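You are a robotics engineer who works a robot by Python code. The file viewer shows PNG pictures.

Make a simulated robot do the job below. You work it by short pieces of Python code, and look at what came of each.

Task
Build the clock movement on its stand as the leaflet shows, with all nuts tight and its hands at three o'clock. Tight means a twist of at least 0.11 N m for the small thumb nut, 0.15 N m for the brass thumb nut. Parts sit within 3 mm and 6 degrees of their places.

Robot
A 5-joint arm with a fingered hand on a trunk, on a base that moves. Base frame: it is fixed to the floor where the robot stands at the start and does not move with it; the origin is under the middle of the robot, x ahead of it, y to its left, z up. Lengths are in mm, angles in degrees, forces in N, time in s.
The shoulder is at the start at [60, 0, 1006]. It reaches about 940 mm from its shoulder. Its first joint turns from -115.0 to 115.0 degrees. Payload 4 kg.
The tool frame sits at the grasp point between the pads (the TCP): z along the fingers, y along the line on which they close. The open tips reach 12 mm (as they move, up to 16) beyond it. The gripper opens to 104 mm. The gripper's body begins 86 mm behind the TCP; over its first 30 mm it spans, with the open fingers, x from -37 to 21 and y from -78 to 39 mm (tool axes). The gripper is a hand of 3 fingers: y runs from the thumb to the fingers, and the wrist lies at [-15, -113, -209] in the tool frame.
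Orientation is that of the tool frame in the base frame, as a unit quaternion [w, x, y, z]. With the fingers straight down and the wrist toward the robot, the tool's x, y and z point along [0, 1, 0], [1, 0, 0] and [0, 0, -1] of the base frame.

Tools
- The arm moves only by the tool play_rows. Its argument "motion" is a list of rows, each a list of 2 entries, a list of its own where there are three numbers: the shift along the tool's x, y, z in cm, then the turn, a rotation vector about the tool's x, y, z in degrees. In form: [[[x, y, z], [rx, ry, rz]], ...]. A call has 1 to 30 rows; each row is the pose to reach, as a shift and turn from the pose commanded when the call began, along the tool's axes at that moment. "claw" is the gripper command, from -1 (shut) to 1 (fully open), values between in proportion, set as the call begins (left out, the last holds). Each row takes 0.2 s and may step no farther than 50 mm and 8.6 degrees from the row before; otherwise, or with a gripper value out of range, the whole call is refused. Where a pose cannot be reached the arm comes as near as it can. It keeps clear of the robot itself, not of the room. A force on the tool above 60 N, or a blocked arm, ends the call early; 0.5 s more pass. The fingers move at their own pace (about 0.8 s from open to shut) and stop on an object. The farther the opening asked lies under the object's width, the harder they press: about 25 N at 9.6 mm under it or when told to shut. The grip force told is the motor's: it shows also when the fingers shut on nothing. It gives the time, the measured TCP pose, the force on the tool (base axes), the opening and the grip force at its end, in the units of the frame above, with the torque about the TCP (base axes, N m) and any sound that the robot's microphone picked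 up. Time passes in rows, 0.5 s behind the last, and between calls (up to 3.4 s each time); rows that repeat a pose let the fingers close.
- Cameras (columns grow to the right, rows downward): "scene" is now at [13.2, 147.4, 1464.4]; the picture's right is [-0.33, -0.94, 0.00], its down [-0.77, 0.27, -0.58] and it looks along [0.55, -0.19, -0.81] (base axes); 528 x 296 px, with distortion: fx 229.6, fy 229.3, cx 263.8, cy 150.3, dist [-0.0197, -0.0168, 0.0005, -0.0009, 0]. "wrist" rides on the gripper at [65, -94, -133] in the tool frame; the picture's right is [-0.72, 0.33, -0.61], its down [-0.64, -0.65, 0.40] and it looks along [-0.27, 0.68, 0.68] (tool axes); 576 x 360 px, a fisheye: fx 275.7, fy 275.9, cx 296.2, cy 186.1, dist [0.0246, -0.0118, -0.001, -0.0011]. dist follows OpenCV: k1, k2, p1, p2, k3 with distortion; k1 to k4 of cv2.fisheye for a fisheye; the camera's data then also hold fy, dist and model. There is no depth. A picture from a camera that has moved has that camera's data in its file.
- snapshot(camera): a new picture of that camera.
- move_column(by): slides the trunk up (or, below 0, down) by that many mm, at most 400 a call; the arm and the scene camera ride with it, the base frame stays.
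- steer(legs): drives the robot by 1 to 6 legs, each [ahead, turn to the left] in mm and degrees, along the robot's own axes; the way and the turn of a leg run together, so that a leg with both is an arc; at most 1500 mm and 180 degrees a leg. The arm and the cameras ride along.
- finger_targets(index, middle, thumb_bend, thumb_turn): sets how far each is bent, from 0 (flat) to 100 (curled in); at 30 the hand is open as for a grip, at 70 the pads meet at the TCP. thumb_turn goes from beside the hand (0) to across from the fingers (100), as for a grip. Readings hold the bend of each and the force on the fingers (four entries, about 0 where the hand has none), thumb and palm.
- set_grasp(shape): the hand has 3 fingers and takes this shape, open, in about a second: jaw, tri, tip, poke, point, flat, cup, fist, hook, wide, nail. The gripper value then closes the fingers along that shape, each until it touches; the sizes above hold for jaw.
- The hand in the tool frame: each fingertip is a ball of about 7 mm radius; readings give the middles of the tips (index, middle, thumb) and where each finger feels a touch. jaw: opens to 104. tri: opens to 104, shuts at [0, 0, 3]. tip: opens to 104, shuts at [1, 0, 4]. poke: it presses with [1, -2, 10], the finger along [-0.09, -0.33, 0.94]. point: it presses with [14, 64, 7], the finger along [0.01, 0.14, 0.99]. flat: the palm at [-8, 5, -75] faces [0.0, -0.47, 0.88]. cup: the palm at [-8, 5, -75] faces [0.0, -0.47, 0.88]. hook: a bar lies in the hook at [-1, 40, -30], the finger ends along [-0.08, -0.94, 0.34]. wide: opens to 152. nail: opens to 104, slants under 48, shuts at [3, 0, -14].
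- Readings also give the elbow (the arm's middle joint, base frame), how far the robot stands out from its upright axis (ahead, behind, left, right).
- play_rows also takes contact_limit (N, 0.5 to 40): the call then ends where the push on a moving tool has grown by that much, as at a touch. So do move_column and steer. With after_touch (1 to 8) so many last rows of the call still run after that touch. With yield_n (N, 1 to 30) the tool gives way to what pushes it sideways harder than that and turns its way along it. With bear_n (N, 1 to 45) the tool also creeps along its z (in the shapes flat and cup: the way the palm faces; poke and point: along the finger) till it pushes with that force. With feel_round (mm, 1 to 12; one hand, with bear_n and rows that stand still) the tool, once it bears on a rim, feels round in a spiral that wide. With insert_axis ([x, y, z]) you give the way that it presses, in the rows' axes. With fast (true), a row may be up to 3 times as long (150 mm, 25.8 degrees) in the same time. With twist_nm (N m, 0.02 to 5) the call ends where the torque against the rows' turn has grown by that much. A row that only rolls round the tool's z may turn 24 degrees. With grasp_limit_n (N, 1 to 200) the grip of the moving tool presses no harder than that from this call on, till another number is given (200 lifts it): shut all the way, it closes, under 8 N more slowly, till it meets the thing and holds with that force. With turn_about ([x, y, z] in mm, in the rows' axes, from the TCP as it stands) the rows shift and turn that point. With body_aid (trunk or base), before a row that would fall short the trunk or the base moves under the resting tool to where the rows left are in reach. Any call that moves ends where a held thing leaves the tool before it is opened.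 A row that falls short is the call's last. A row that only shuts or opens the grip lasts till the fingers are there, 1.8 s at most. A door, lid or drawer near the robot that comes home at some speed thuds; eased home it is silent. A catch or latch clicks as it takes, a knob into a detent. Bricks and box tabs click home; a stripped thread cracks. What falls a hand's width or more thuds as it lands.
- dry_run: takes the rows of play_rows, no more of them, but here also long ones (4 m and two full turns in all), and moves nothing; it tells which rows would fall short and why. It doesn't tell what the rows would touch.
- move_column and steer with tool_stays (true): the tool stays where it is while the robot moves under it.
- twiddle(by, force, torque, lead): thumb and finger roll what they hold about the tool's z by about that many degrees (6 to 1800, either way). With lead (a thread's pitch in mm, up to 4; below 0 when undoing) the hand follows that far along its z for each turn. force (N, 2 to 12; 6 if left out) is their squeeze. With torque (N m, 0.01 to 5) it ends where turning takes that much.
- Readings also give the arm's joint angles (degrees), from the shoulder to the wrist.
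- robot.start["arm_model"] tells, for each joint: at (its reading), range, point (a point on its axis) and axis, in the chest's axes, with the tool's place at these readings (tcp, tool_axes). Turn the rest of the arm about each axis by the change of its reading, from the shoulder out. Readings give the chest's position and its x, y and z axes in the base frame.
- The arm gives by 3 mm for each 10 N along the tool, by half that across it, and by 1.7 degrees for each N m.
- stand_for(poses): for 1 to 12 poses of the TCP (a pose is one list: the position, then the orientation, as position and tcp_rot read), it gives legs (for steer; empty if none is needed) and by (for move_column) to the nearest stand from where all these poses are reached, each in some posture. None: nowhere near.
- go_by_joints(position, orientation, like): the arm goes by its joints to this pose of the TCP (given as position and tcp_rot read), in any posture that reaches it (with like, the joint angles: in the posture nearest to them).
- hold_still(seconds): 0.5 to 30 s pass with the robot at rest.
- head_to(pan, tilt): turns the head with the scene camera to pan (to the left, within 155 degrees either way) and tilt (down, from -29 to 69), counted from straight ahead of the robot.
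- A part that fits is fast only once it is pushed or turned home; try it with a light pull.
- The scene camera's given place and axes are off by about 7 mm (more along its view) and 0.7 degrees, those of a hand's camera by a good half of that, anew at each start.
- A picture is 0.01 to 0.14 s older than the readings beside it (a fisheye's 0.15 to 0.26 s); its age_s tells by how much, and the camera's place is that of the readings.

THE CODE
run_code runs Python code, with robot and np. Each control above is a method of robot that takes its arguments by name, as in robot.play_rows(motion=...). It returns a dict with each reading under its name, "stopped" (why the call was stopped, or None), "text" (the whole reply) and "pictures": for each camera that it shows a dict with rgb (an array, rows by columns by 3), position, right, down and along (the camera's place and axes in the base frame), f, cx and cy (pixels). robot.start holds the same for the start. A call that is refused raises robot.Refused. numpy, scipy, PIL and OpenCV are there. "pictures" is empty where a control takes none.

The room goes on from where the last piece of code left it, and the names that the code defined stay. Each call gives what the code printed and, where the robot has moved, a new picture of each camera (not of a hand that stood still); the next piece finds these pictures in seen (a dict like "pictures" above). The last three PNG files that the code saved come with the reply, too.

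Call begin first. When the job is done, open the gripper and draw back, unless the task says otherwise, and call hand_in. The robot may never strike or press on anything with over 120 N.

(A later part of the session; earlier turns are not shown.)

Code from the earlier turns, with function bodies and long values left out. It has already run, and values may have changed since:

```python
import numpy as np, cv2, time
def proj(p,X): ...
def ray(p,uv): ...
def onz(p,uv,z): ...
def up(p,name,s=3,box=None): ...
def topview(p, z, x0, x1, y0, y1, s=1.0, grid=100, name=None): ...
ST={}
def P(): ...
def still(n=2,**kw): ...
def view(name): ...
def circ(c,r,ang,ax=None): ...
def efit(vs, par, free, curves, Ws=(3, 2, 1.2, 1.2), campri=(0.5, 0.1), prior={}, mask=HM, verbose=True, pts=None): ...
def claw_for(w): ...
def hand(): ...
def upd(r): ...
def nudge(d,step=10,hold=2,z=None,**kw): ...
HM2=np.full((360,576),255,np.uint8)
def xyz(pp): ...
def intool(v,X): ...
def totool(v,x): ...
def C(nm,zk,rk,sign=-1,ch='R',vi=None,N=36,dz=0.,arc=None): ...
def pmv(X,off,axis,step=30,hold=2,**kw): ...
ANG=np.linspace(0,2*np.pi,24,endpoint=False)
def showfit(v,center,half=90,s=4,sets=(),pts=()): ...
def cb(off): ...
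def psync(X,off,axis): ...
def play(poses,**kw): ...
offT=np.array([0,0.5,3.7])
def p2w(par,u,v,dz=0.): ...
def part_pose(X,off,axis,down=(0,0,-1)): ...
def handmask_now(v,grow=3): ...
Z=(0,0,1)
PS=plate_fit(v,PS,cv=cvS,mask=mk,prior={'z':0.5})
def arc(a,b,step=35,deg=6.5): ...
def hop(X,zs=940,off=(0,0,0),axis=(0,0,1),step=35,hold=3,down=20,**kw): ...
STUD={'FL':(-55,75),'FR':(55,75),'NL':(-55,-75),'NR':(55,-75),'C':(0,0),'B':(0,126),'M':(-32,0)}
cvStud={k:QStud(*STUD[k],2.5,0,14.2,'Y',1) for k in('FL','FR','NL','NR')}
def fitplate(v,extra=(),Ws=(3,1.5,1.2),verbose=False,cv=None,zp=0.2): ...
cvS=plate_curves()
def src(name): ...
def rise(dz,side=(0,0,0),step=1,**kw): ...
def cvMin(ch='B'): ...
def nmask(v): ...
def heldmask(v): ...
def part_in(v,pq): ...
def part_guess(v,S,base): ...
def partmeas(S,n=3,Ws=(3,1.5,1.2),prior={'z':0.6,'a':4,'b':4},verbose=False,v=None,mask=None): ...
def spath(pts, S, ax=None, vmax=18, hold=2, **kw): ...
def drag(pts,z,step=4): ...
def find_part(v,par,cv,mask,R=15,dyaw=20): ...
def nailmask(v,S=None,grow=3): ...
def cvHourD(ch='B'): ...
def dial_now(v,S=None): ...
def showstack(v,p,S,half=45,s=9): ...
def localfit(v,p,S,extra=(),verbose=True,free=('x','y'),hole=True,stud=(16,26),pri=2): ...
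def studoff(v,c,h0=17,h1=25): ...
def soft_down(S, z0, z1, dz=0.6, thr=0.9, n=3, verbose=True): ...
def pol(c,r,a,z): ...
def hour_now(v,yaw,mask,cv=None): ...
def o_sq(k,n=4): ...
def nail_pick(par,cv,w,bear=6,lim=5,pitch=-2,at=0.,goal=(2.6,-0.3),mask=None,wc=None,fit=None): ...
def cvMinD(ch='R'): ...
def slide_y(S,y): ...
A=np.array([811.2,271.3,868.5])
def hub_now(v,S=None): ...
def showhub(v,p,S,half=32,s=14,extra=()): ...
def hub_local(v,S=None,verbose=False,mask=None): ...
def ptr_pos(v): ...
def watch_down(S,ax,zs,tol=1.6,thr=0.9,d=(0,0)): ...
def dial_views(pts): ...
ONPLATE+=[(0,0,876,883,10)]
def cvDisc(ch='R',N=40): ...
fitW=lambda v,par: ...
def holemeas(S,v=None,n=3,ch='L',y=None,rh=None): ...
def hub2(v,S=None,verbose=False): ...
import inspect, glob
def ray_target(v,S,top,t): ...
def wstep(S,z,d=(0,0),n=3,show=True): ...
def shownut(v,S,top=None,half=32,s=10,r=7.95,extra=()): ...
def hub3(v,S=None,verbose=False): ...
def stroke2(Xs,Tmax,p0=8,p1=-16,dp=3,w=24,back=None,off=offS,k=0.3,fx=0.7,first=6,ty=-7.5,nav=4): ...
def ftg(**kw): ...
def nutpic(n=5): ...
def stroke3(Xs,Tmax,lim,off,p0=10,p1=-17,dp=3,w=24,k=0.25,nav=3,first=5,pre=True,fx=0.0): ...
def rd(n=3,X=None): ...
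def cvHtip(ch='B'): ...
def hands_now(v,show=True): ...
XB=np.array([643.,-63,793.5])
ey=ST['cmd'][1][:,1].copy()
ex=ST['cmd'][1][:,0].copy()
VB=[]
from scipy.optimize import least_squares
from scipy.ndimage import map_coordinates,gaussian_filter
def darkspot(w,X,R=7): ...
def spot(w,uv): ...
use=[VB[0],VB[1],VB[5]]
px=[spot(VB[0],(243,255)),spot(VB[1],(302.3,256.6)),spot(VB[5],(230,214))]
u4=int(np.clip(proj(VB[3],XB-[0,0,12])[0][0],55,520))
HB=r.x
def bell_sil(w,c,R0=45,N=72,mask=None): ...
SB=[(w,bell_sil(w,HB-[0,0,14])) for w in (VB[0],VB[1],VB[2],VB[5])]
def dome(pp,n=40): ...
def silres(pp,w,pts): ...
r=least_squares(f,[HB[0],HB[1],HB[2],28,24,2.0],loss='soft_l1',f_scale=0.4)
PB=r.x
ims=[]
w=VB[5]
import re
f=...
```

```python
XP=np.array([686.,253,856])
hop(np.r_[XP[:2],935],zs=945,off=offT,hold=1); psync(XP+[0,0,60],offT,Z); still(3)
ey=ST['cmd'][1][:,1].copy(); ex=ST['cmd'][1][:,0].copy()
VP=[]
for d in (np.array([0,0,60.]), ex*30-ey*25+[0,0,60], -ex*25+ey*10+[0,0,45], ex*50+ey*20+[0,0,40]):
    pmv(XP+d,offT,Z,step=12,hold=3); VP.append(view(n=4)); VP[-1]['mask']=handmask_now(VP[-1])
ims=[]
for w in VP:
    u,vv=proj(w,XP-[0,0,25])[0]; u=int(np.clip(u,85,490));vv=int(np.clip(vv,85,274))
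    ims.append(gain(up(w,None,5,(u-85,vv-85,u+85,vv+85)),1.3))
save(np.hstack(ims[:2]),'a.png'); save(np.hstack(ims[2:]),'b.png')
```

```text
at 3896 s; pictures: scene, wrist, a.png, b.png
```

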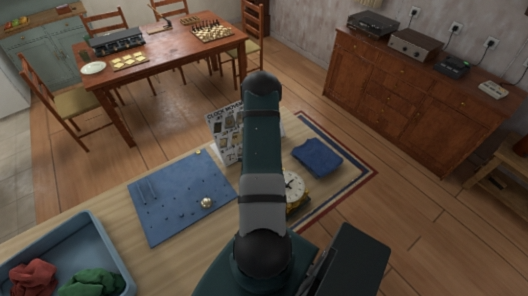

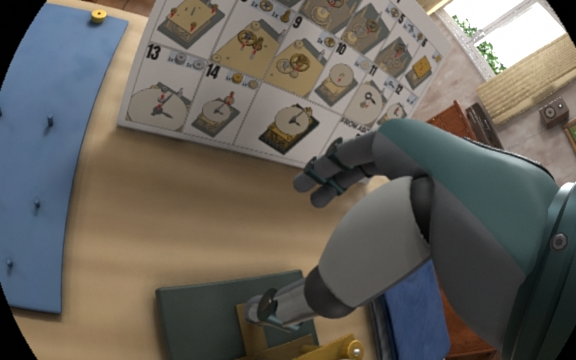

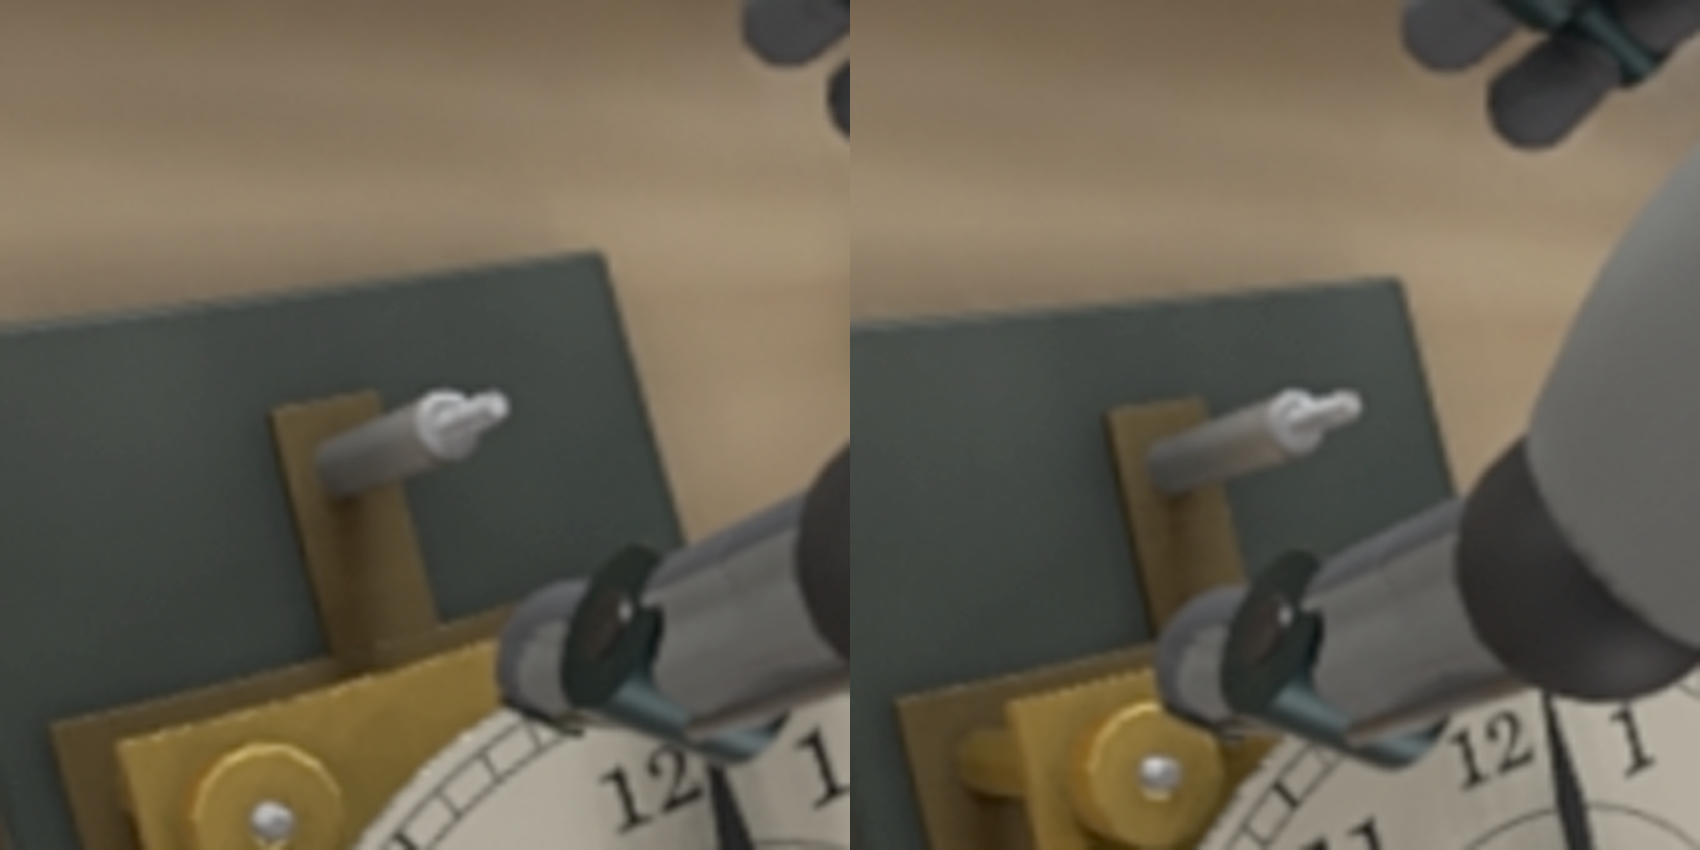

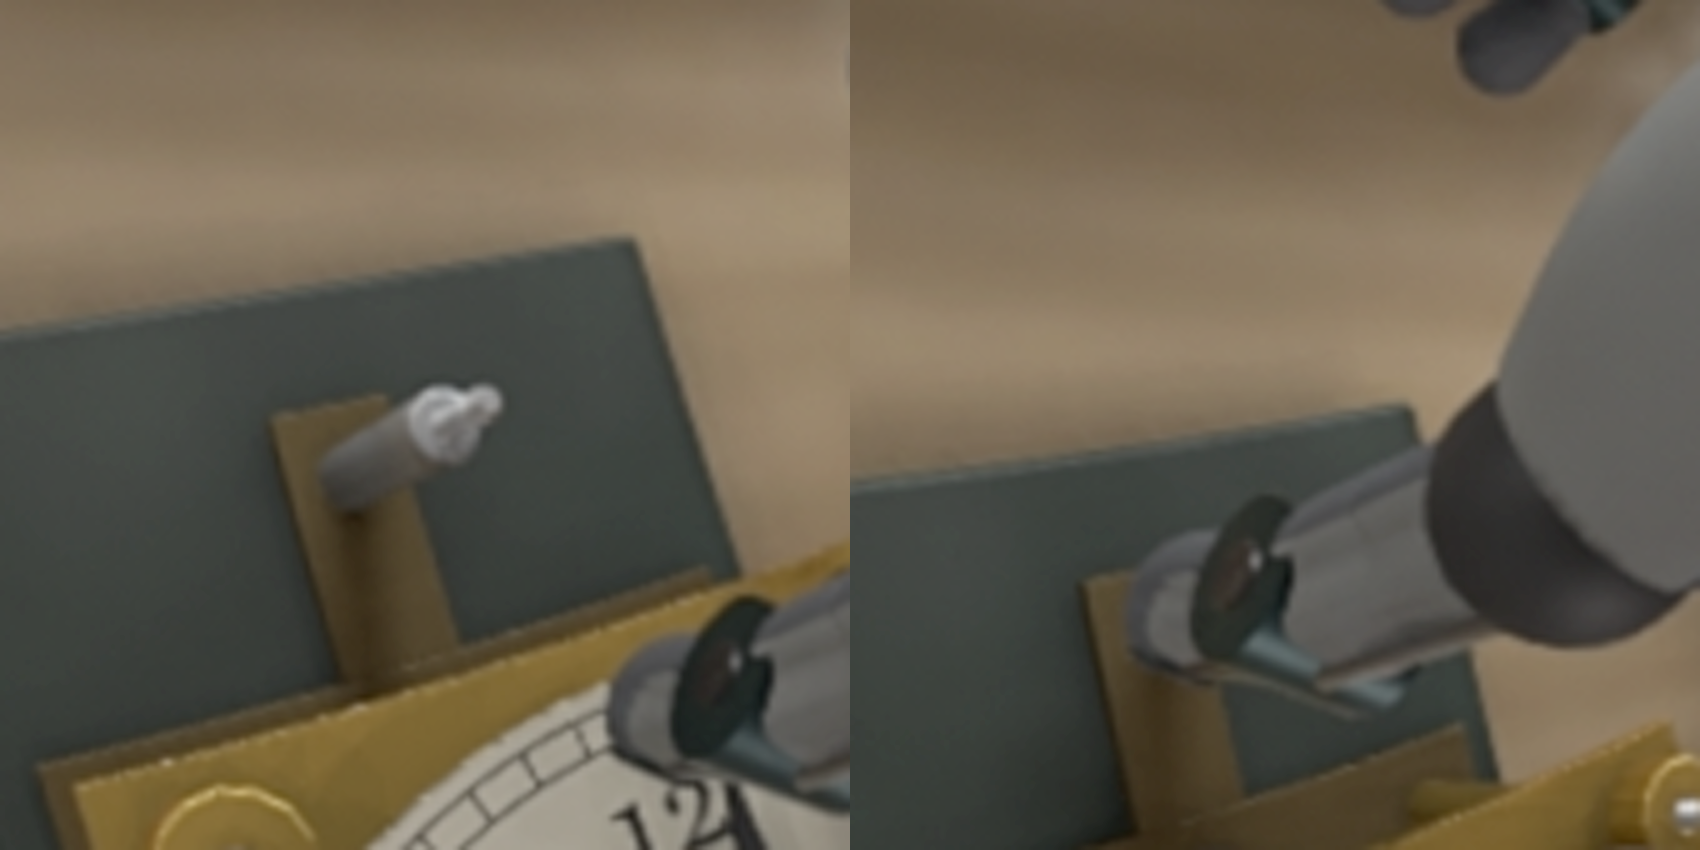

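```python
src('QStud'); src('sil')
par=dict(x=686.,y=253.,z=837.,zt=856.,r=6.,rs=2.5,a=0,b=0)
cvP=[C('','z','r',-1,'L',None,28),C('','zt','rs',-1,'L',None,14)]
ims=[]
for w in VP[:3]: ims.append(showfit(w,[686,253,835],30,10,[(par,cvP,(255,0,0))],[]))
save(np.hstack(ims),'a.png')
```

```text
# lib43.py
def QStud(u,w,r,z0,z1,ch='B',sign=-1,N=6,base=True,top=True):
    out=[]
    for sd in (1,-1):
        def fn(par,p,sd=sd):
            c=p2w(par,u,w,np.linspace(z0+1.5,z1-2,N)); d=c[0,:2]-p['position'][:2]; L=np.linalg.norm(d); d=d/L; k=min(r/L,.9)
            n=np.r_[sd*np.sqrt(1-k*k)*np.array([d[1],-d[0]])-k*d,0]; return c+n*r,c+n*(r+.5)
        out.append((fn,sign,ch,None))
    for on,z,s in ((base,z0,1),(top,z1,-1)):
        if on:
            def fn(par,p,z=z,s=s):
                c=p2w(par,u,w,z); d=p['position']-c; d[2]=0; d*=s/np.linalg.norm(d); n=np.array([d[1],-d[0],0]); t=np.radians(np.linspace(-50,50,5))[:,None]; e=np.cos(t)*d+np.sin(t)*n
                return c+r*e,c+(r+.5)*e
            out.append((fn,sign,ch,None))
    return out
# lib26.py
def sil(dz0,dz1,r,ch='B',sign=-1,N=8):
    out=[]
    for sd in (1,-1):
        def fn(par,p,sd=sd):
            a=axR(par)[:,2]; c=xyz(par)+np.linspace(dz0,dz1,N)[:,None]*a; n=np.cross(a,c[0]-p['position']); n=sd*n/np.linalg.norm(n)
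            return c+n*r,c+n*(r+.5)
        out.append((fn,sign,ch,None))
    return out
at 3896 s; pictures: a.png
```

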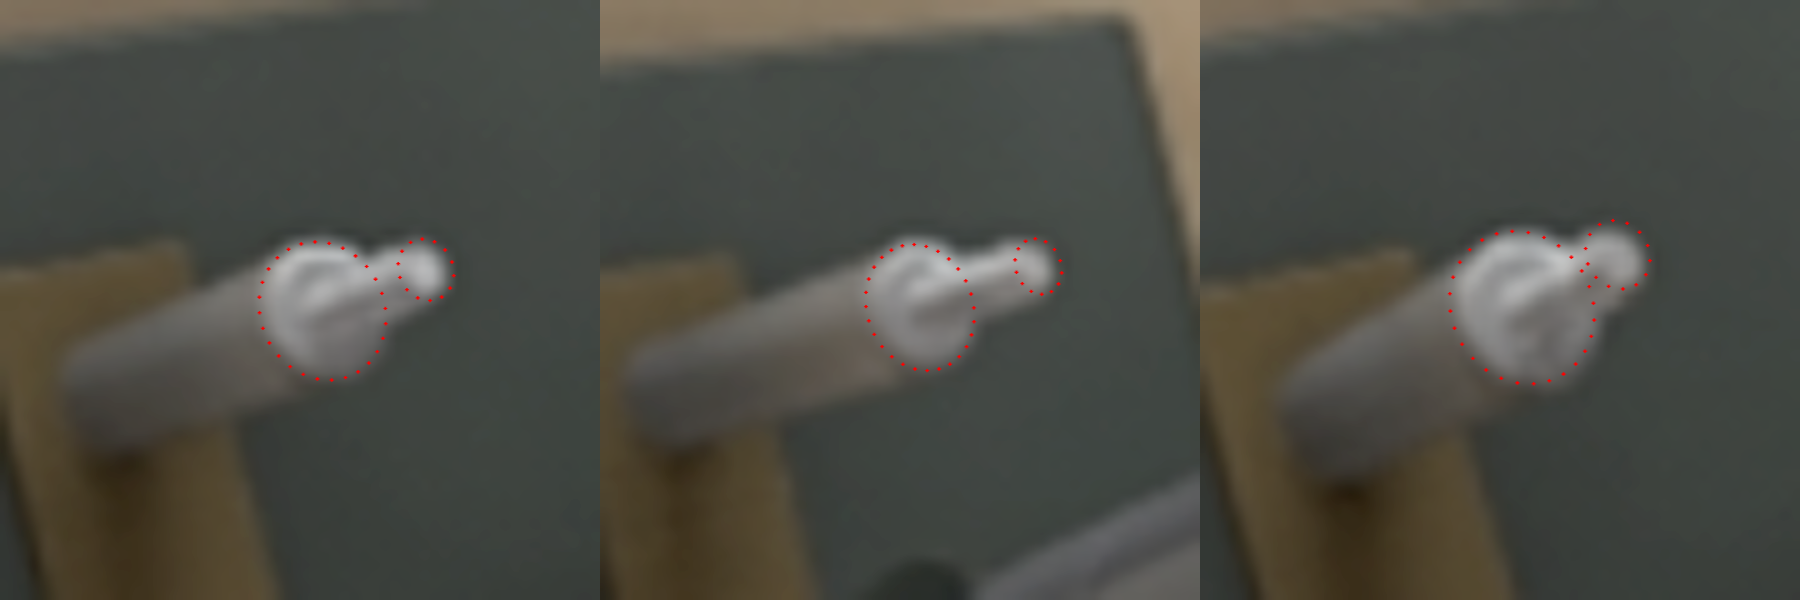

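```python
cvP=[C('','z',6.,-1,'L',None,28),C('','zt',2.4,-1,'L',None,14)]
pP,_,_,O=efit(VP[:3],par,['x','y','z','zt'],cvP,Ws=(2,1.5,1.2),prior={'z':0.7},mask=HM2); print(pP)
still(4,claw=claw_for(63)); hand()
offB=np.array([-2.5,0.5,3.7]); XPc=np.array([pP['x'],pP['y'],823.6])
pmv(XPc+[0,0,60],offB,Z,step=15,hold=2)
r=pmv(XPc,offB,Z,step=4,hold=3,contact_limit=2.0); print(r['stopped'],P(),ST['mean force']); hand()
v=view(n=3); save(gain(up(v,None,5,(190,150,400,360)),1.3),'a.png')
```

```text
x=685.73±0.33 y=253.70±0.48 z=836.66±0.66 zt=852.98±0.66 | n 92 med 0.18
{'x': 685.7288103304238, 'y': 253.70293709028587, 'z': 836.6586492972309, 'zt': 852.981807464179, 'r': 6.0, 'rs': 2.5, 'a': 0, 'b': 0}
  w 63.4 gf 0.0 ff [0.0, 0.0, 0.1, 0.1, 0.1, 0.0] tips [[8.4, 38.2, 3.5], [-8.9, 38.8, 3.8], [-0.3, -39.1, 3.1]] touch None
None [684.6 252.3 827.6] [-1.67, -0.26, 1.27]
  w 62.9 gf 0.1 ff [0.1, 0.1, 0.1, 0.1, 0.0, 0.0] tips [[8.4, 38.2, 3.5], [-8.9, 38.8, 3.8], [0.9, -38.7, 2.6]] touch None
at 3905 s; pictures: scene, wrist, a.png
```

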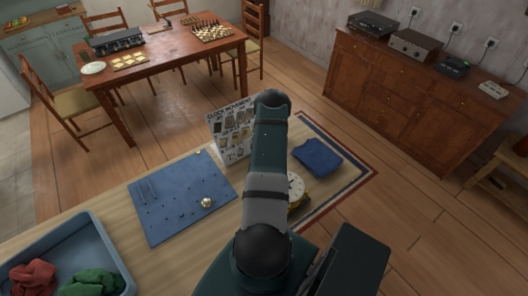

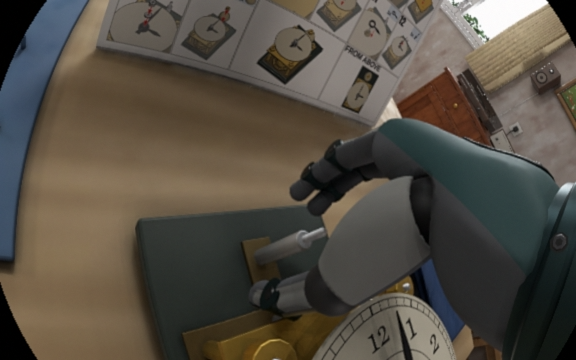

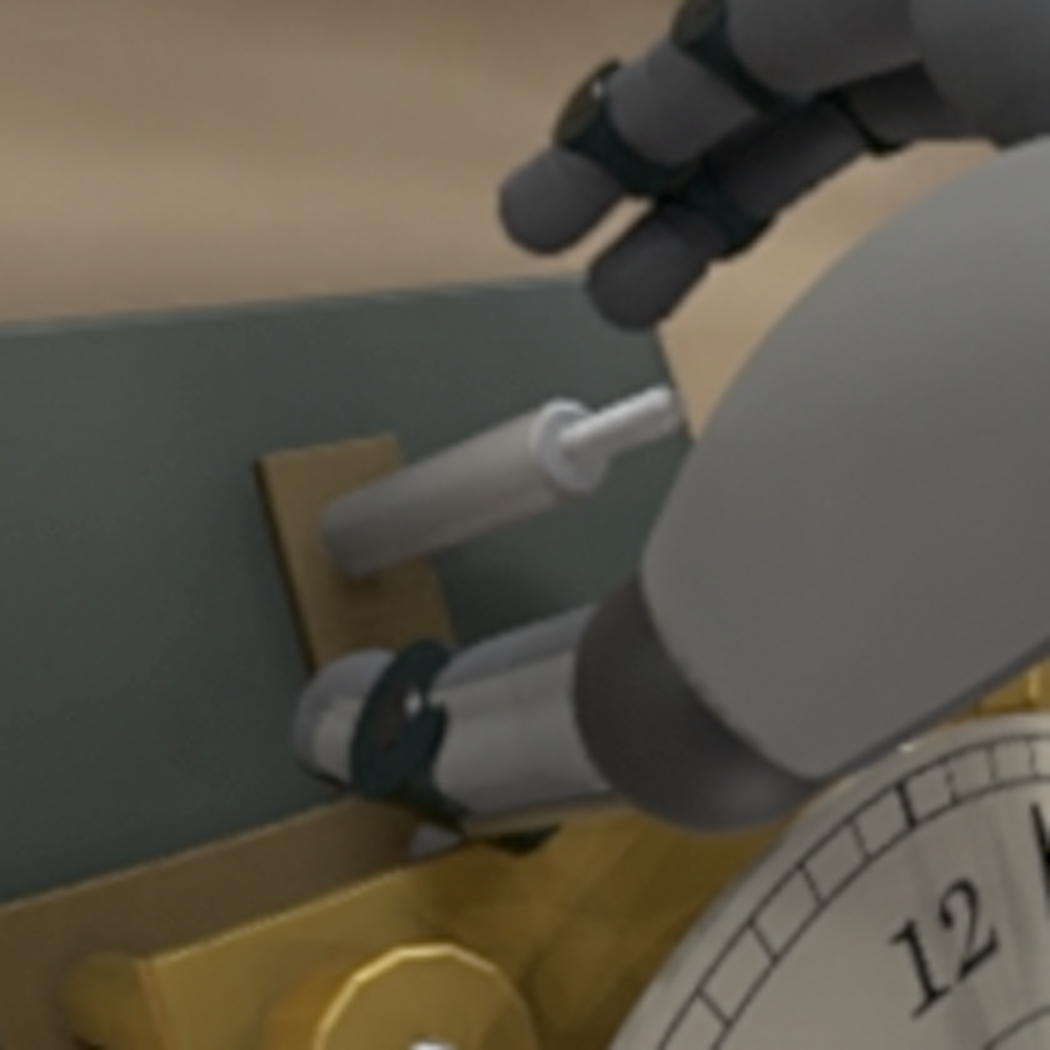

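```python
still(3,claw=claw_for(56)); print(ST['mean force'])
r=pmv(XPc+[0,0,60],offB,Z,step=6,hold=1,contact_limit=4); print(r['stopped'])
hop(np.r_[PB[:2],825],zs=930,off=offB,hold=1); still(3,claw=claw_for(72))
psync(np.r_[PB[:2],812],offB,Z); still(3)
def fitbell(v,X,free_z=False,mask=None,verbose=True):
    m=handmask_now(v,2) if mask is None else mask; v['mask']=m
    q=bell_sil(v,X-[0,0,14],R0=60); hq=darkspot(v,X,4); hq=spot(v,hq)
    def f(x):
        pp=PB.copy(); pp[:2]=x[:2]; pp[2]=x[2]; return np.r_[silres(pp,v,q),2*(proj(v,pp[:3])[0]-hq),(x[2]-X[2])*(0.3 if free_z else 8)]
    r=least_squares(f,X,loss='soft_l1',f_scale=0.4); 
    if verbose: print('  bell',r.x,'n',len(q),'med',np.median(abs(r.fun)).round(2),'hole res',(r.fun[-3:-1]/2).round(1))
    return r.x,q
def showbell(v,X,q=None,half=60,s=7,extra=()):
    pp=PB.copy(); pp[:3]=X; rr,zz=dome(pp,7)
    return showfit(v,X-[0,0,13],half,s,[],[(circ(np.r_[X[:2],z],r_,ANG),(255,0,0)) for r_,z in list(zip(rr,zz))[:-1:2]]+[(circ(X,2.7,ANG[::2]),(255,255,0))]+([(v['position']+ray(v,q)*200,(0,255,0))] if q is not None else [])+list(extra))
v=view(n=3); Xb,q=fitbell(v,PB[:3].copy()); print('in tool',intool(v,Xb)); save(showbell(v,Xb,q),'a.png')
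```

```text
[-0.45, -0.06, 0.35]
None
  bell [644.77 -68.11 792.75] n 51 med 0.28 hole res [-0.1  0.4]
in tool [-2.4   0.59 23.6 ]
at 3920 s; pictures: scene, wrist, a.png
```

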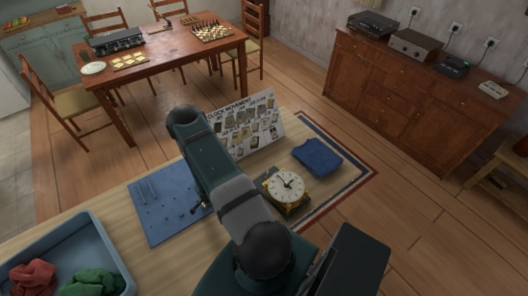

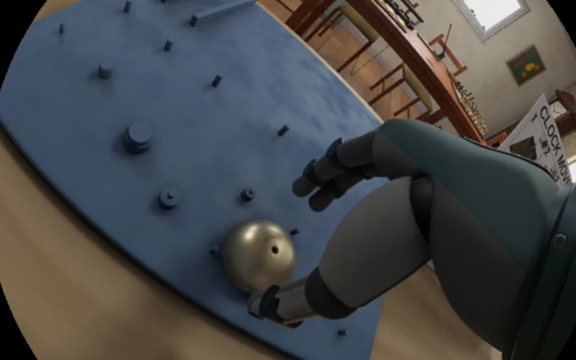

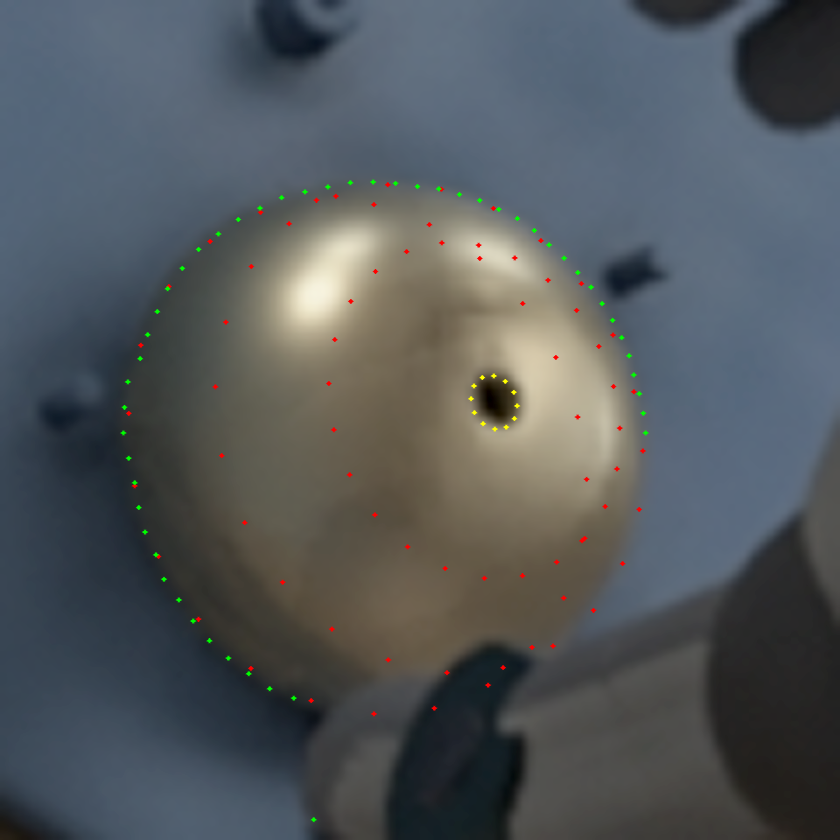

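```python
offB=np.array([-2.2,0.3,3.7])
d=Xb-totool(v,offB); X=cb(offB)+[d[0],d[1],0]; still(2,claw=claw_for(67))
r=pmv([X[0],X[1],781],offB,Z,step=5,hold=2,contact_limit=2.5); print(r['stopped']); hand()
for z in np.arange(780.3,775,-0.7):
    play([part_pose([X[0],X[1],z],offB,Z)]*3); ff=[ST['finger forces'][j] for j in(0,1,4)]; print(round(z,1),P(),ff,ST['mean force'])
    if max(ff)>0.3 or ST['mean force'][2]>0.8: break
hand(); ZB=z+0.7
play([part_pose([X[0],X[1],ZB],offB,Z)]*3)
v=view(n=3); Xb,q=fitbell(v,Xb); print('in tool',intool(v,Xb)); save(showbell(v,Xb,q),'a.png')
```

```text
None
  w 66.9 gf 0.0 ff [0.0, 0.0, 0.0, 0.0, 0.1, 0.0] tips [[8.1, 39.7, 3.8], [-8.7, 41.3, 4.6], [0.4, -41.0, 2.8]] touch None
780.3 [644.6 -68.8 783.3] [0.0, 0.0, 0.1] [-0.75, 0.27, 0.11]
779.6 [644.6 -68.8 783.3] [0.0, 0.1, 0.0] [-0.13, 0.24, -0.13]
778.9 [644.4 -71.1 782.5] [0.1, 0.0, 0.0] [-0.03, 0.06, -0.06]
778.2 [646.5 -69.8 781.4] [0.0, 0.0, 0.0] [-0.31, -0.03, -0.13]
777.5 [644.8 -70.5 781.2] [0.0, 0.8, 0.0] [0.23, -0.24, 0.38]
  w 66.8 gf 0.1 ff [0.0, 0.8, 0.0, 0.0, 0.0, 0.0] tips [[8.1, 39.7, 3.8], [-8.7, 41.3, 4.6], [0.4, -41.0, 2.8]] touch [None, [-13.9, 40.8, 12.0], None]
  bell [645.83 -68.76 792.75] n 36 med 0.15 hole res [0.2 0.2]
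in tool [ -1.22  -0.52 -11.15]
at 3927 s; pictures: scene, wrist, a.png
```

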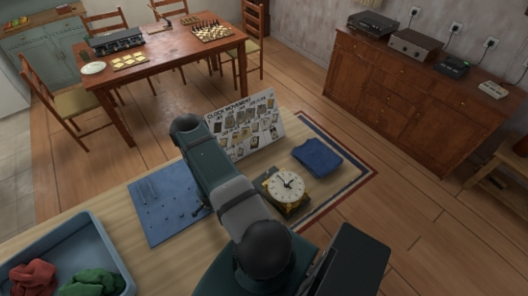

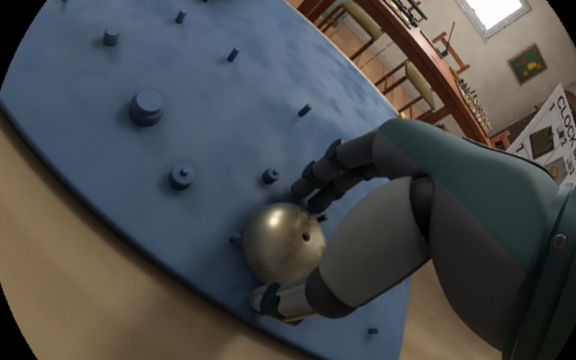

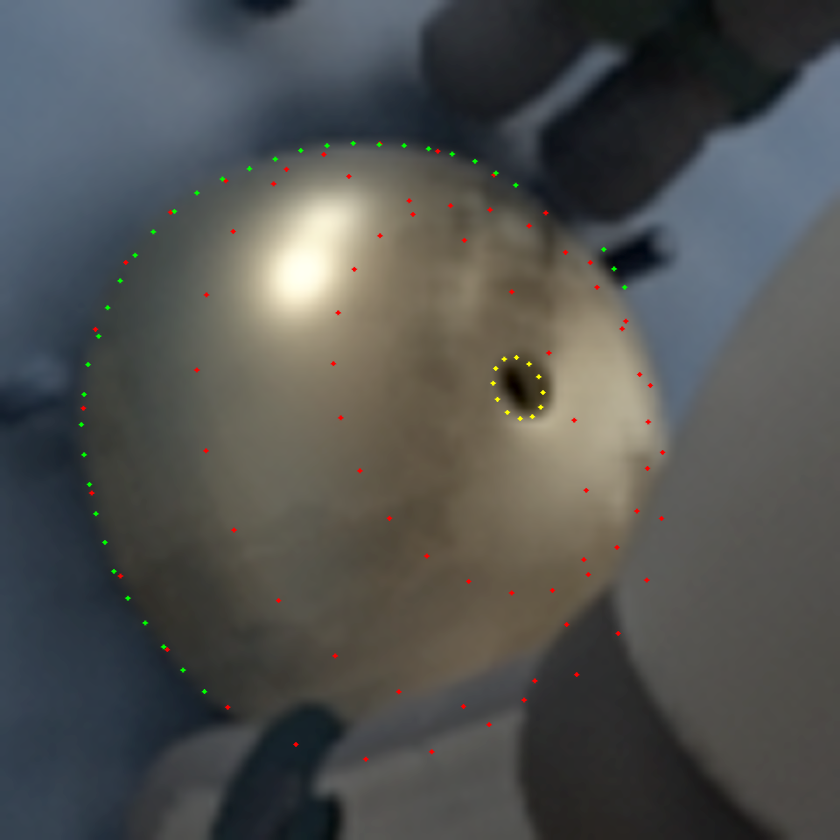

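```python
R_=ST['cmd'][1]; nudge(R_@np.array([0.8,-0.5,0]),hold=3)
still(9,claw=-1,grasp_limit_n=6); hand(); print(ST['mean force'])
v=view(n=3); Xb,q=fitbell(v,Xb); it0=intool(v,Xb); print('in tool',it0); im0=showbell(v,Xb,q)
r=rise(6,step=1); hand(); upd(robot.hold_still(seconds=1.0)); print(r['stopped'],ST['mean force'])
v=view(n=3); Xc,q=fitbell(v,totool(v,it0),free_z=True); print('in tool',intool(v,Xc)); save(np.hstack([im0,showbell(v,totool(v,it0),q)]),'a.png')
```

```text
w 45.0 gf 5.9 ff [2.5, 3.1, 0.0, 0.1, 5.5, 0.0] tips [[9.6, 28.5, 4.5], [-8.6, 29.0, 4.1], [-0.5, -32.4, 2.6]] touch [[6.0, 23.7, 5.5], [-8.9, 23.9, 5.1], [0.0, -26.3, 4.1]]
[-0.09, 0.03, 0.23]
  bell [648.32 -69.08 792.76] n 33 med 0.23 hole res [0.1 0.8]
in tool [ -1.97  -2.23 -11.06]
  w 44.5 gf 5.6 ff [2.0, 2.8, 0.1, 0.1, 4.8, 0.0] tips [[8.6, 26.9, 4.0], [-8.6, 29.0, 4.1], [-0.5, -32.4, 2.6]] touch [[6.4, 22.9, 4.7], [-9.0, 23.7, 4.9], [-0.4, -26.4, 5.2]]
None [-0.09, 0.39, -0.84]
  bell [663.58 -74.92 823.61] n 34 med 0.59 hole res [12.   6.4]
in tool [  3.89 -17.57 -35.57]
at 3934 s; pictures: scene, wrist, a.png
```

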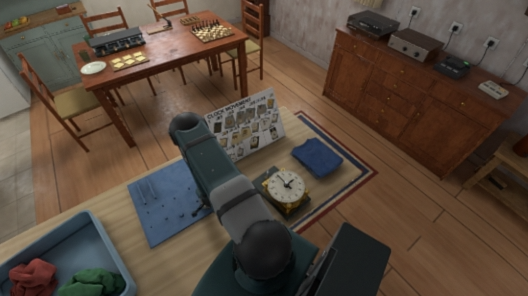

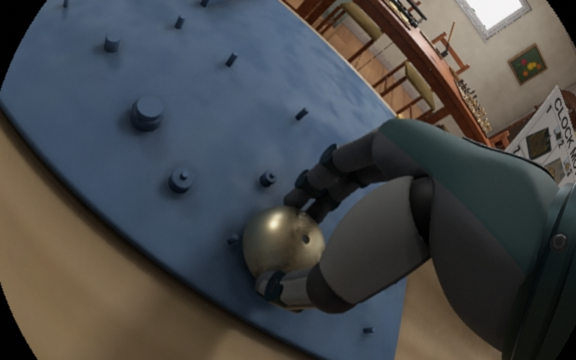

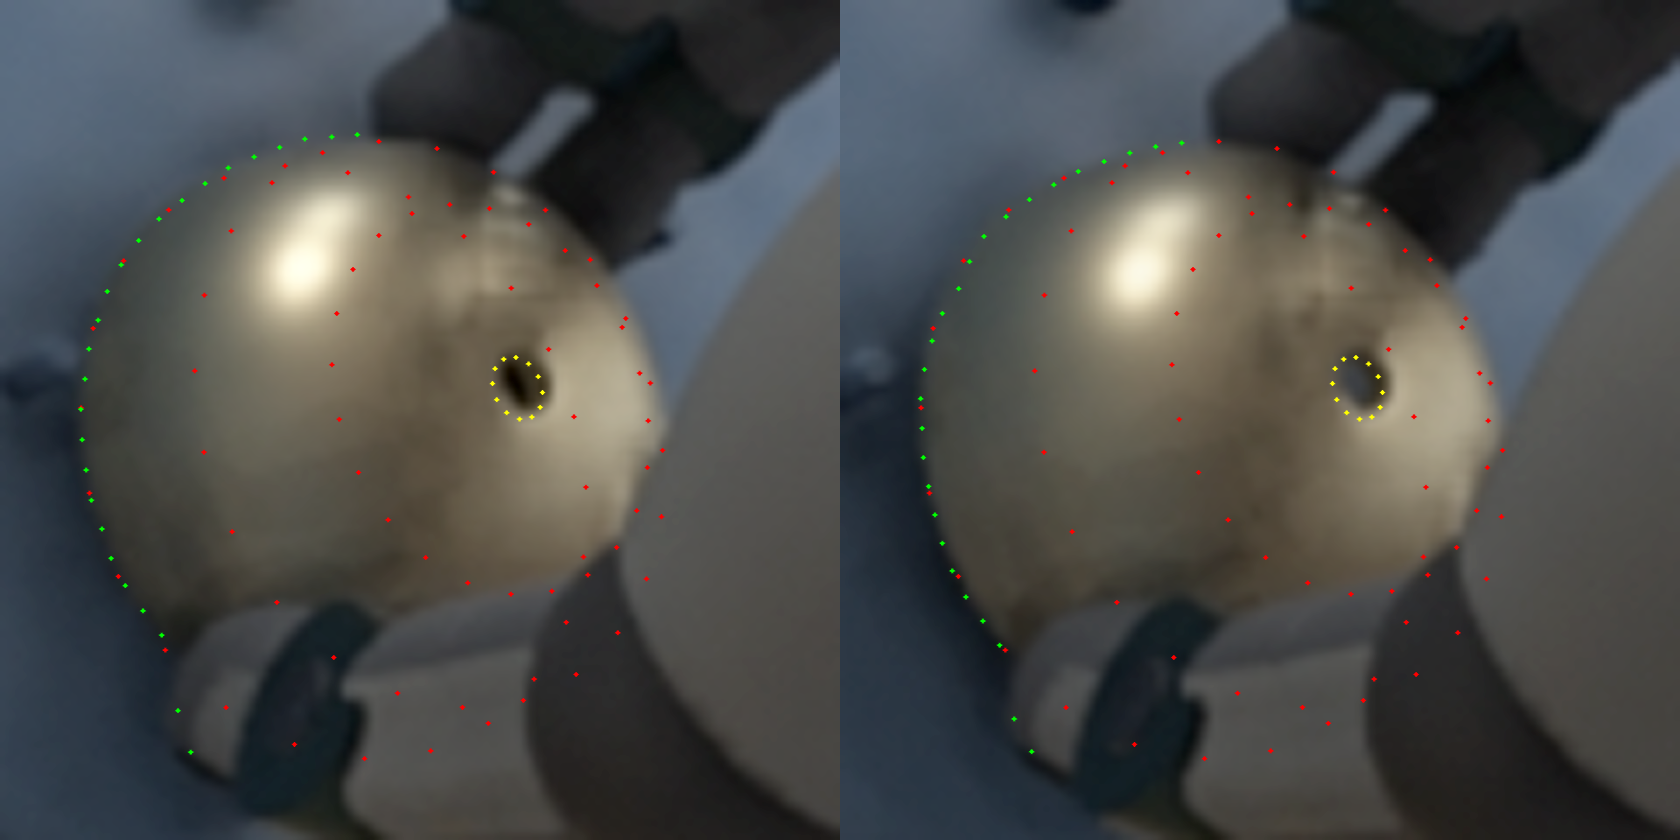

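```python
def tool_on_z(v,uv,z):
    d=v['tool'][1].T@ray(v,np.array([uv]))[0]; return CP+d*(z-CP[2])/d[2]
uv=proj(v,totool(v,it0))[0]+[0.55,-0.45]; itB=tool_on_z(v,uv,-11.06); print(uv,itB)
SBl=dict(it=itB,ax=np.array([0,0,1.])); SBl['bot']=itB+[0,0,2.0]
XPt=np.array([pP['x'],pP['y'],853.0])
a=cb(SBl['it']); pts=[a+[0,0,25],np.r_[a[:2],890]]+arc(np.r_[a[:2],915],np.r_[XPt[:2],915],30)[1:]
r=spath(pts,SBl,vmax=22,hold=2); hand(); print(r['stopped'])
psync(XPt+[0,0,55],SBl['bot'],Z); still(3); hand(); print(ST['mean force'])
v=view(n=3); save(showbell(v,totool(v,itB),None,80,6,[(circ(np.r_[XPt[:2],836.7],6,ANG),(0,255,255)),(circ(XPt,2.5,ANG[::2]),(0,255,255))]),'a.png')
```

```text
[305.02 239.5 ] [ -2.2   -1.72 -11.06]
  w 43.9 gf 6.3 ff [1.8, 2.7, 0.0, 0.0, 4.4, 0.0] tips [[8.6, 26.9, 4.0], [-8.6, 29.0, 4.1], [-0.1, -31.6, 2.6]] touch [[5.9, 22.6, 5.6], [-9.3, 22.9, 5.8], [0.3, -26.1, 4.9]]
None
  w 43.9 gf 6.2 ff [1.9, 2.7, 0.0, 0.0, 4.5, 0.1] tips [[8.6, 26.9, 4.0], [-8.6, 29.0, 4.1], [-0.1, -31.6, 2.6]] touch [[6.4, 22.5, 5.4], [-8.8, 24.1, 5.1], [0.0, -26.3, 5.4]]
[0.1, -0.17, -0.72]
at 3941 s; pictures: scene, wrist, a.png
```

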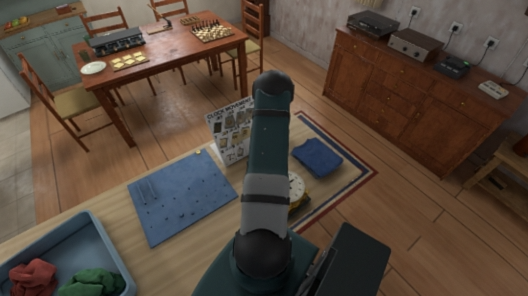

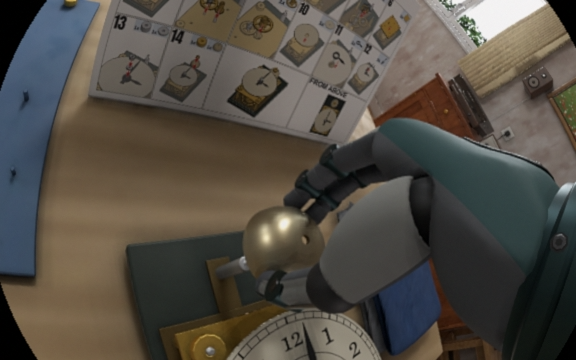

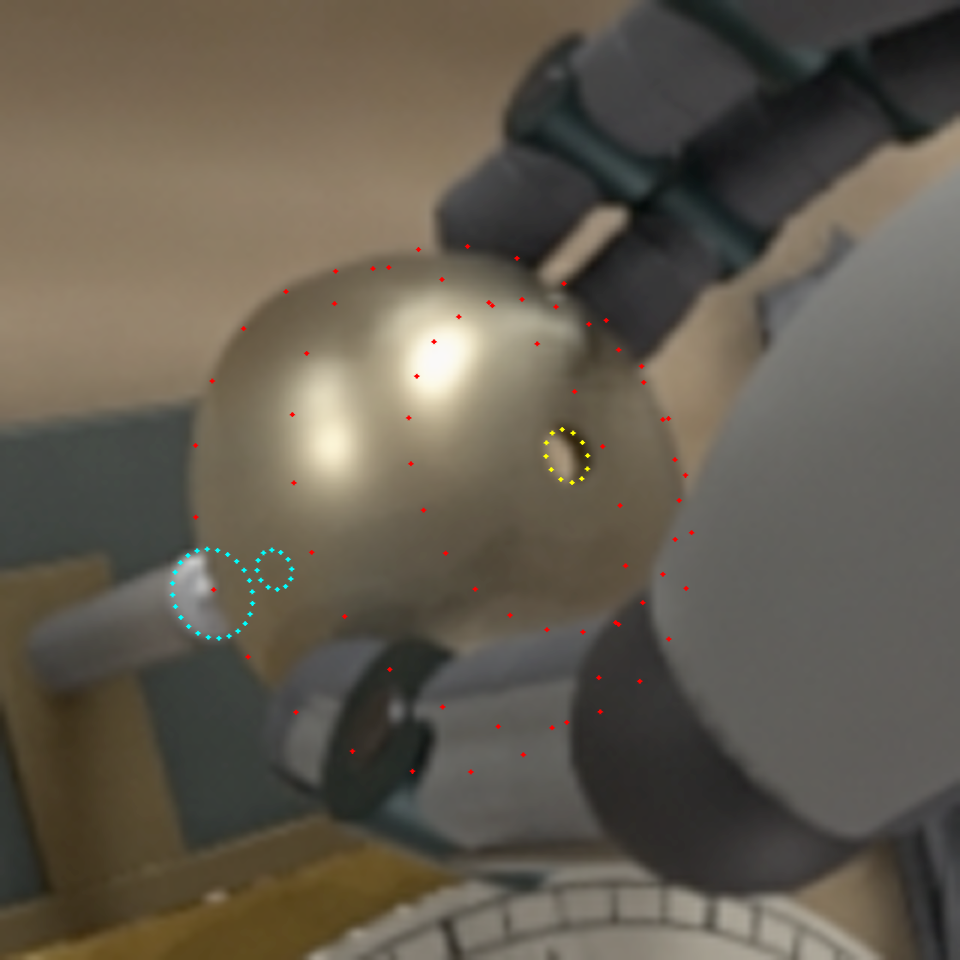

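```python
PS.update(x=810.6,y=272.4); print(ONPLATE)
def bellmask(v): 
    c=totool(v,SBl['it']); return [np.vstack([circ(c-[0,0,24],30,ANG),circ(c-[0,0,10],29,ANG),circ(c,18,ANG)])]
def post_from_plate(v,bell=True):
    Pp=fitplate(v,(bellmask(v) if bell else [])+[np.vstack([circ(A+[0,0,1],86,ANG),circ(A-[0,0,3],86,ANG)])],Ws=(3,2,1.5,1.2)); n=sum(len(o[2]) for o in v['O'])
    return p2w(Pp,0,126,6.0),Pp,n
tips_now=ST['fingertips']
for w in VP[:3]:
    X,Pp,n=post_from_plate(w,False); pq,_,_,O=efit([w],pP,['x','y'],cvP,Ws=(2,1.5,1.2),campri=None,mask=HM2,verbose=False); print(X,round(Pp['yaw'],2),n,'direct',xyz(pq),'diff',xyz(pq)[:2]-X[:2])
X,Pp,n=post_from_plate(v); print(X,n)
r=pmv(XPt+[0,0,12],SBl['bot'],Z,step=5,hold=3,contact_limit=2.5); print(r['stopped']); hand()
v=view(n=3); X,Pp,n=post_from_plate(v); print(X,n,'bot',totool(v,SBl['bot']))
save(showfit(v,totool(v,itB)-[0,0,25],110,5,[(Pp,cvS,(0,255,0))],[(circ(totool(v,itB),2.8,ANG[::2]),(255,255,0)),(circ(X,2.5,ANG[::2]),(0,255,255))]),'a.png')
```

```text
[(-55, 75, 847, 860.5, 11.5), (55, -75, 847, 860.5, 11.5), (55, 75, 847, 860.5, 11.5), (-55, -75, 847, 860.5, 11.5), (-32, 0, 847, 865, 7), (-32, 0, 847, 851, 24), (0, 0, 847, 878, 7), (0, 0, 847, 851, 13), (0, 0, 847, 858, 27), (0, 0, 847, 875, 11), (0, 0, 865, 869, 86), (0, 0, 869, 876, 14), (0, 0, 876, 883, 10)]
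[686.42 252.21 853.02] 188.56 24 direct [685.8  253.6  836.66] diff [-0.62  1.38]
[686.43 254.39 853.  ] 188.51 5 direct [685.44 253.72 836.66] diff [-0.99 -0.66]
[686.69 252.45 852.99] 188.5 30 direct [685.96 253.71 836.66] diff [-0.73  1.27]
[686.26 256.21 853.  ] 13
None
  w 44.0 gf 6.4 ff [1.9, 2.6, 0.1, 0.0, 4.5, 0.0] tips [[8.6, 26.9, 4.0], [-9.3, 27.8, 4.4], [-0.1, -31.6, 2.6]] touch [[6.1, 22.8, 4.5], [-8.3, 23.4, 4.9], [0.1, -26.1, 5.3]]
[686.79 256.56 853.  ] 11 bot [685.57 253.62 865.28]
at 3944 s; pictures: scene, wrist, a.png
```

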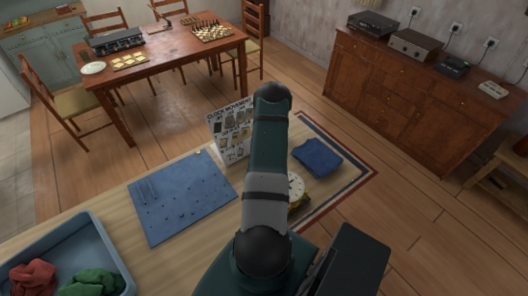

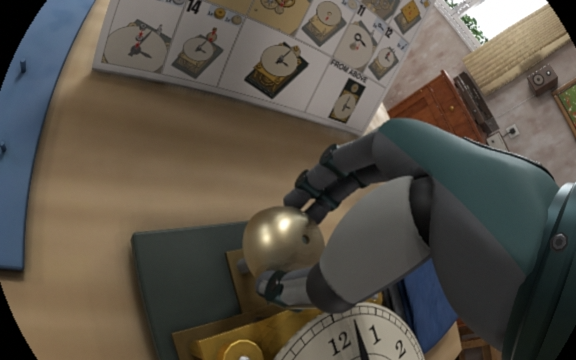

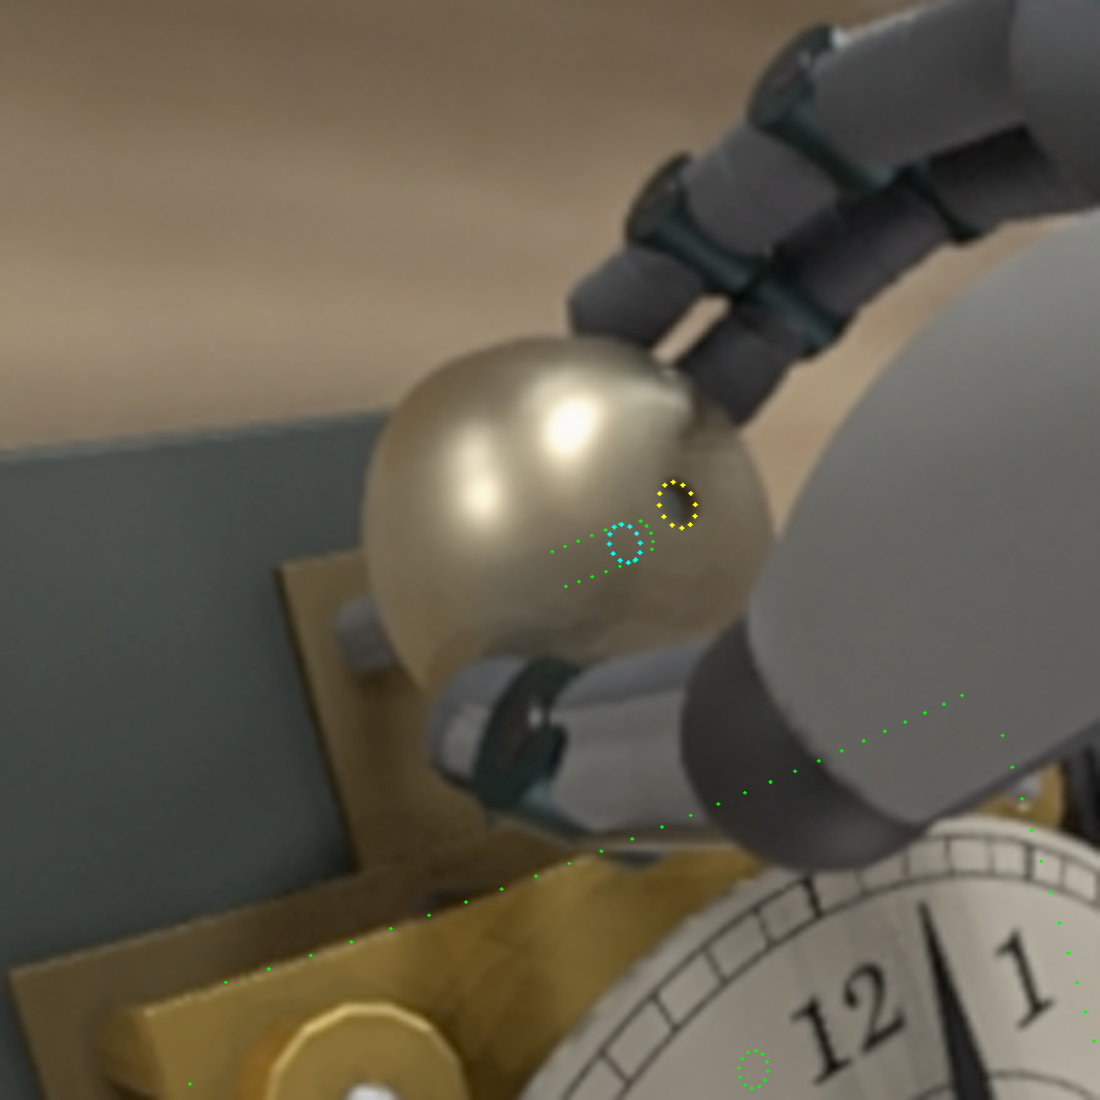

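```python
SBl['T']=np.array([685.8,253.7,853.0]); ims=[]
def bstep(z,d=(0,0),n=3):
    play([part_pose(SBl['T']+[d[0],d[1],z],SBl['bot'],Z)]*(n+1)); F=np.array(ST['mean force'])+[0,0,0.8]
    v=view(n=1); print('z',z,'F',F,'bot',totool(v,SBl['bot']),[ST['finger forces'][i] for i in (0,1,4)])
    ims.append(gain(up(v,None,12,(290,224,320,254)),1.5)); return F
for z in (7,4.5,3,2,1,0,-1,-2,-3,-4):
    F=bstep(z)
    if F[2]>0.8: break
save(np.hstack(ims[-5:]),'a.png')
```

```text
z 7 F [ 0.23 -0.03 -0.01] bot [685.21 253.97 859.98] [1.8, 2.7, 4.5]
z 4.5 F [ 0.   -0.1  -0.26] bot [685.41 253.62 858.03] [2.0, 2.6, 4.5]
z 3 F [-0.15  0.29  2.19] bot [685.36 253.27 856.23] [1.9, 3.3, 5.2]
at 3946 s; pictures: scene, wrist, a.png
```

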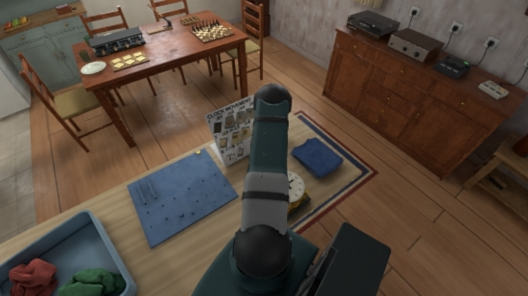

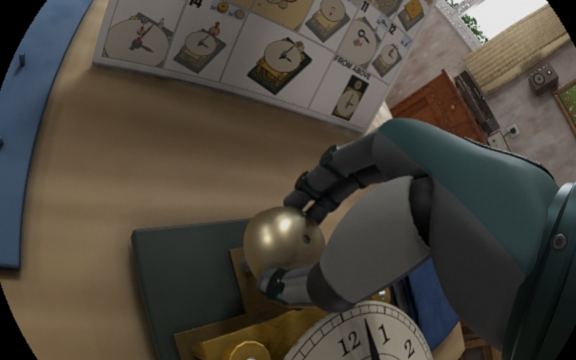

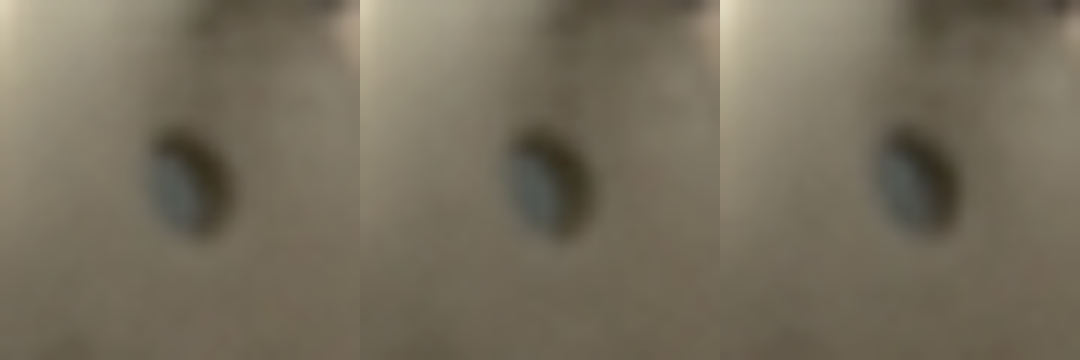

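```python
def circ_b(S,z,radii,n=10,thr=-0.1,c=(0,0)):
    T=S['T']+[c[0],c[1],0]
    for r_ in radii:
        for half in (0,1):
            an=np.linspace(np.pi*half,np.pi*(half+1),n//2+1)
            ps=[part_pose(T+[r_*np.cos(a),r_*np.sin(a),z],S['bot'],Z) for a in an]
            play(ps+ps[-1:]*3); F=np.array(ST['mean force'])
            print('  r',r_,half,P(),F,[ST['finger forces'][i] for i in(0,1,4)])
            if F[2]<thr: return True
    return False
ok=circ_b(SBl,2.8,(0.6,1.1,1.6)); print(ok); hand()
v=view(n=3); save(gain(up(v,None,12,(270,210,340,270)),1.5),'a.png')
```

```text
r 0.6 0 [682.3 252.  847.5] [ 1.71 -0.38  0.58] [1.6, 2.9, 5.8]
  extra: {'stopped in row 7': 'the held thing left the tool; the commanded pose is now the measured one'}
  r 0.6 1 [683.1 253.5 849.2] [ 1.71 -0.38  0.58] [0.0, 0.0, 0.2]
  r 1.1 0 [682.8 253.3 849. ] [ 1.85 -0.51  8.51] [2.5, 2.1, 7.3]
  r 1.1 1 [683.7 251.1 848.2] [-0.27  0.42  5.52] [2.6, 2.3, 4.3]
  r 1.6 0 [682.  252.  848.2] [ 2.11 -0.95  7.62] [2.3, 1.9, 6.8]
  r 1.6 1 [684.8 251.3 848.2] [-2.01 -1.21  4.71] [2.9, 2.2, 3.5]
False
  w 15.2 gf 5.2 ff [2.9, 2.2, 0.0, 0.1, 3.5, 0.0] tips [[8.5, 10.4, 4.2], [-9.1, 15.5, 2.8], [0.0, -13.0, 2.0]] touch [[5.2, 11.8, 12.4], [-4.3, 13.4, 11.5], [-5.6, -13.9, 9.9]]
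at 3958 s; pictures: scene, wrist, a.png
```

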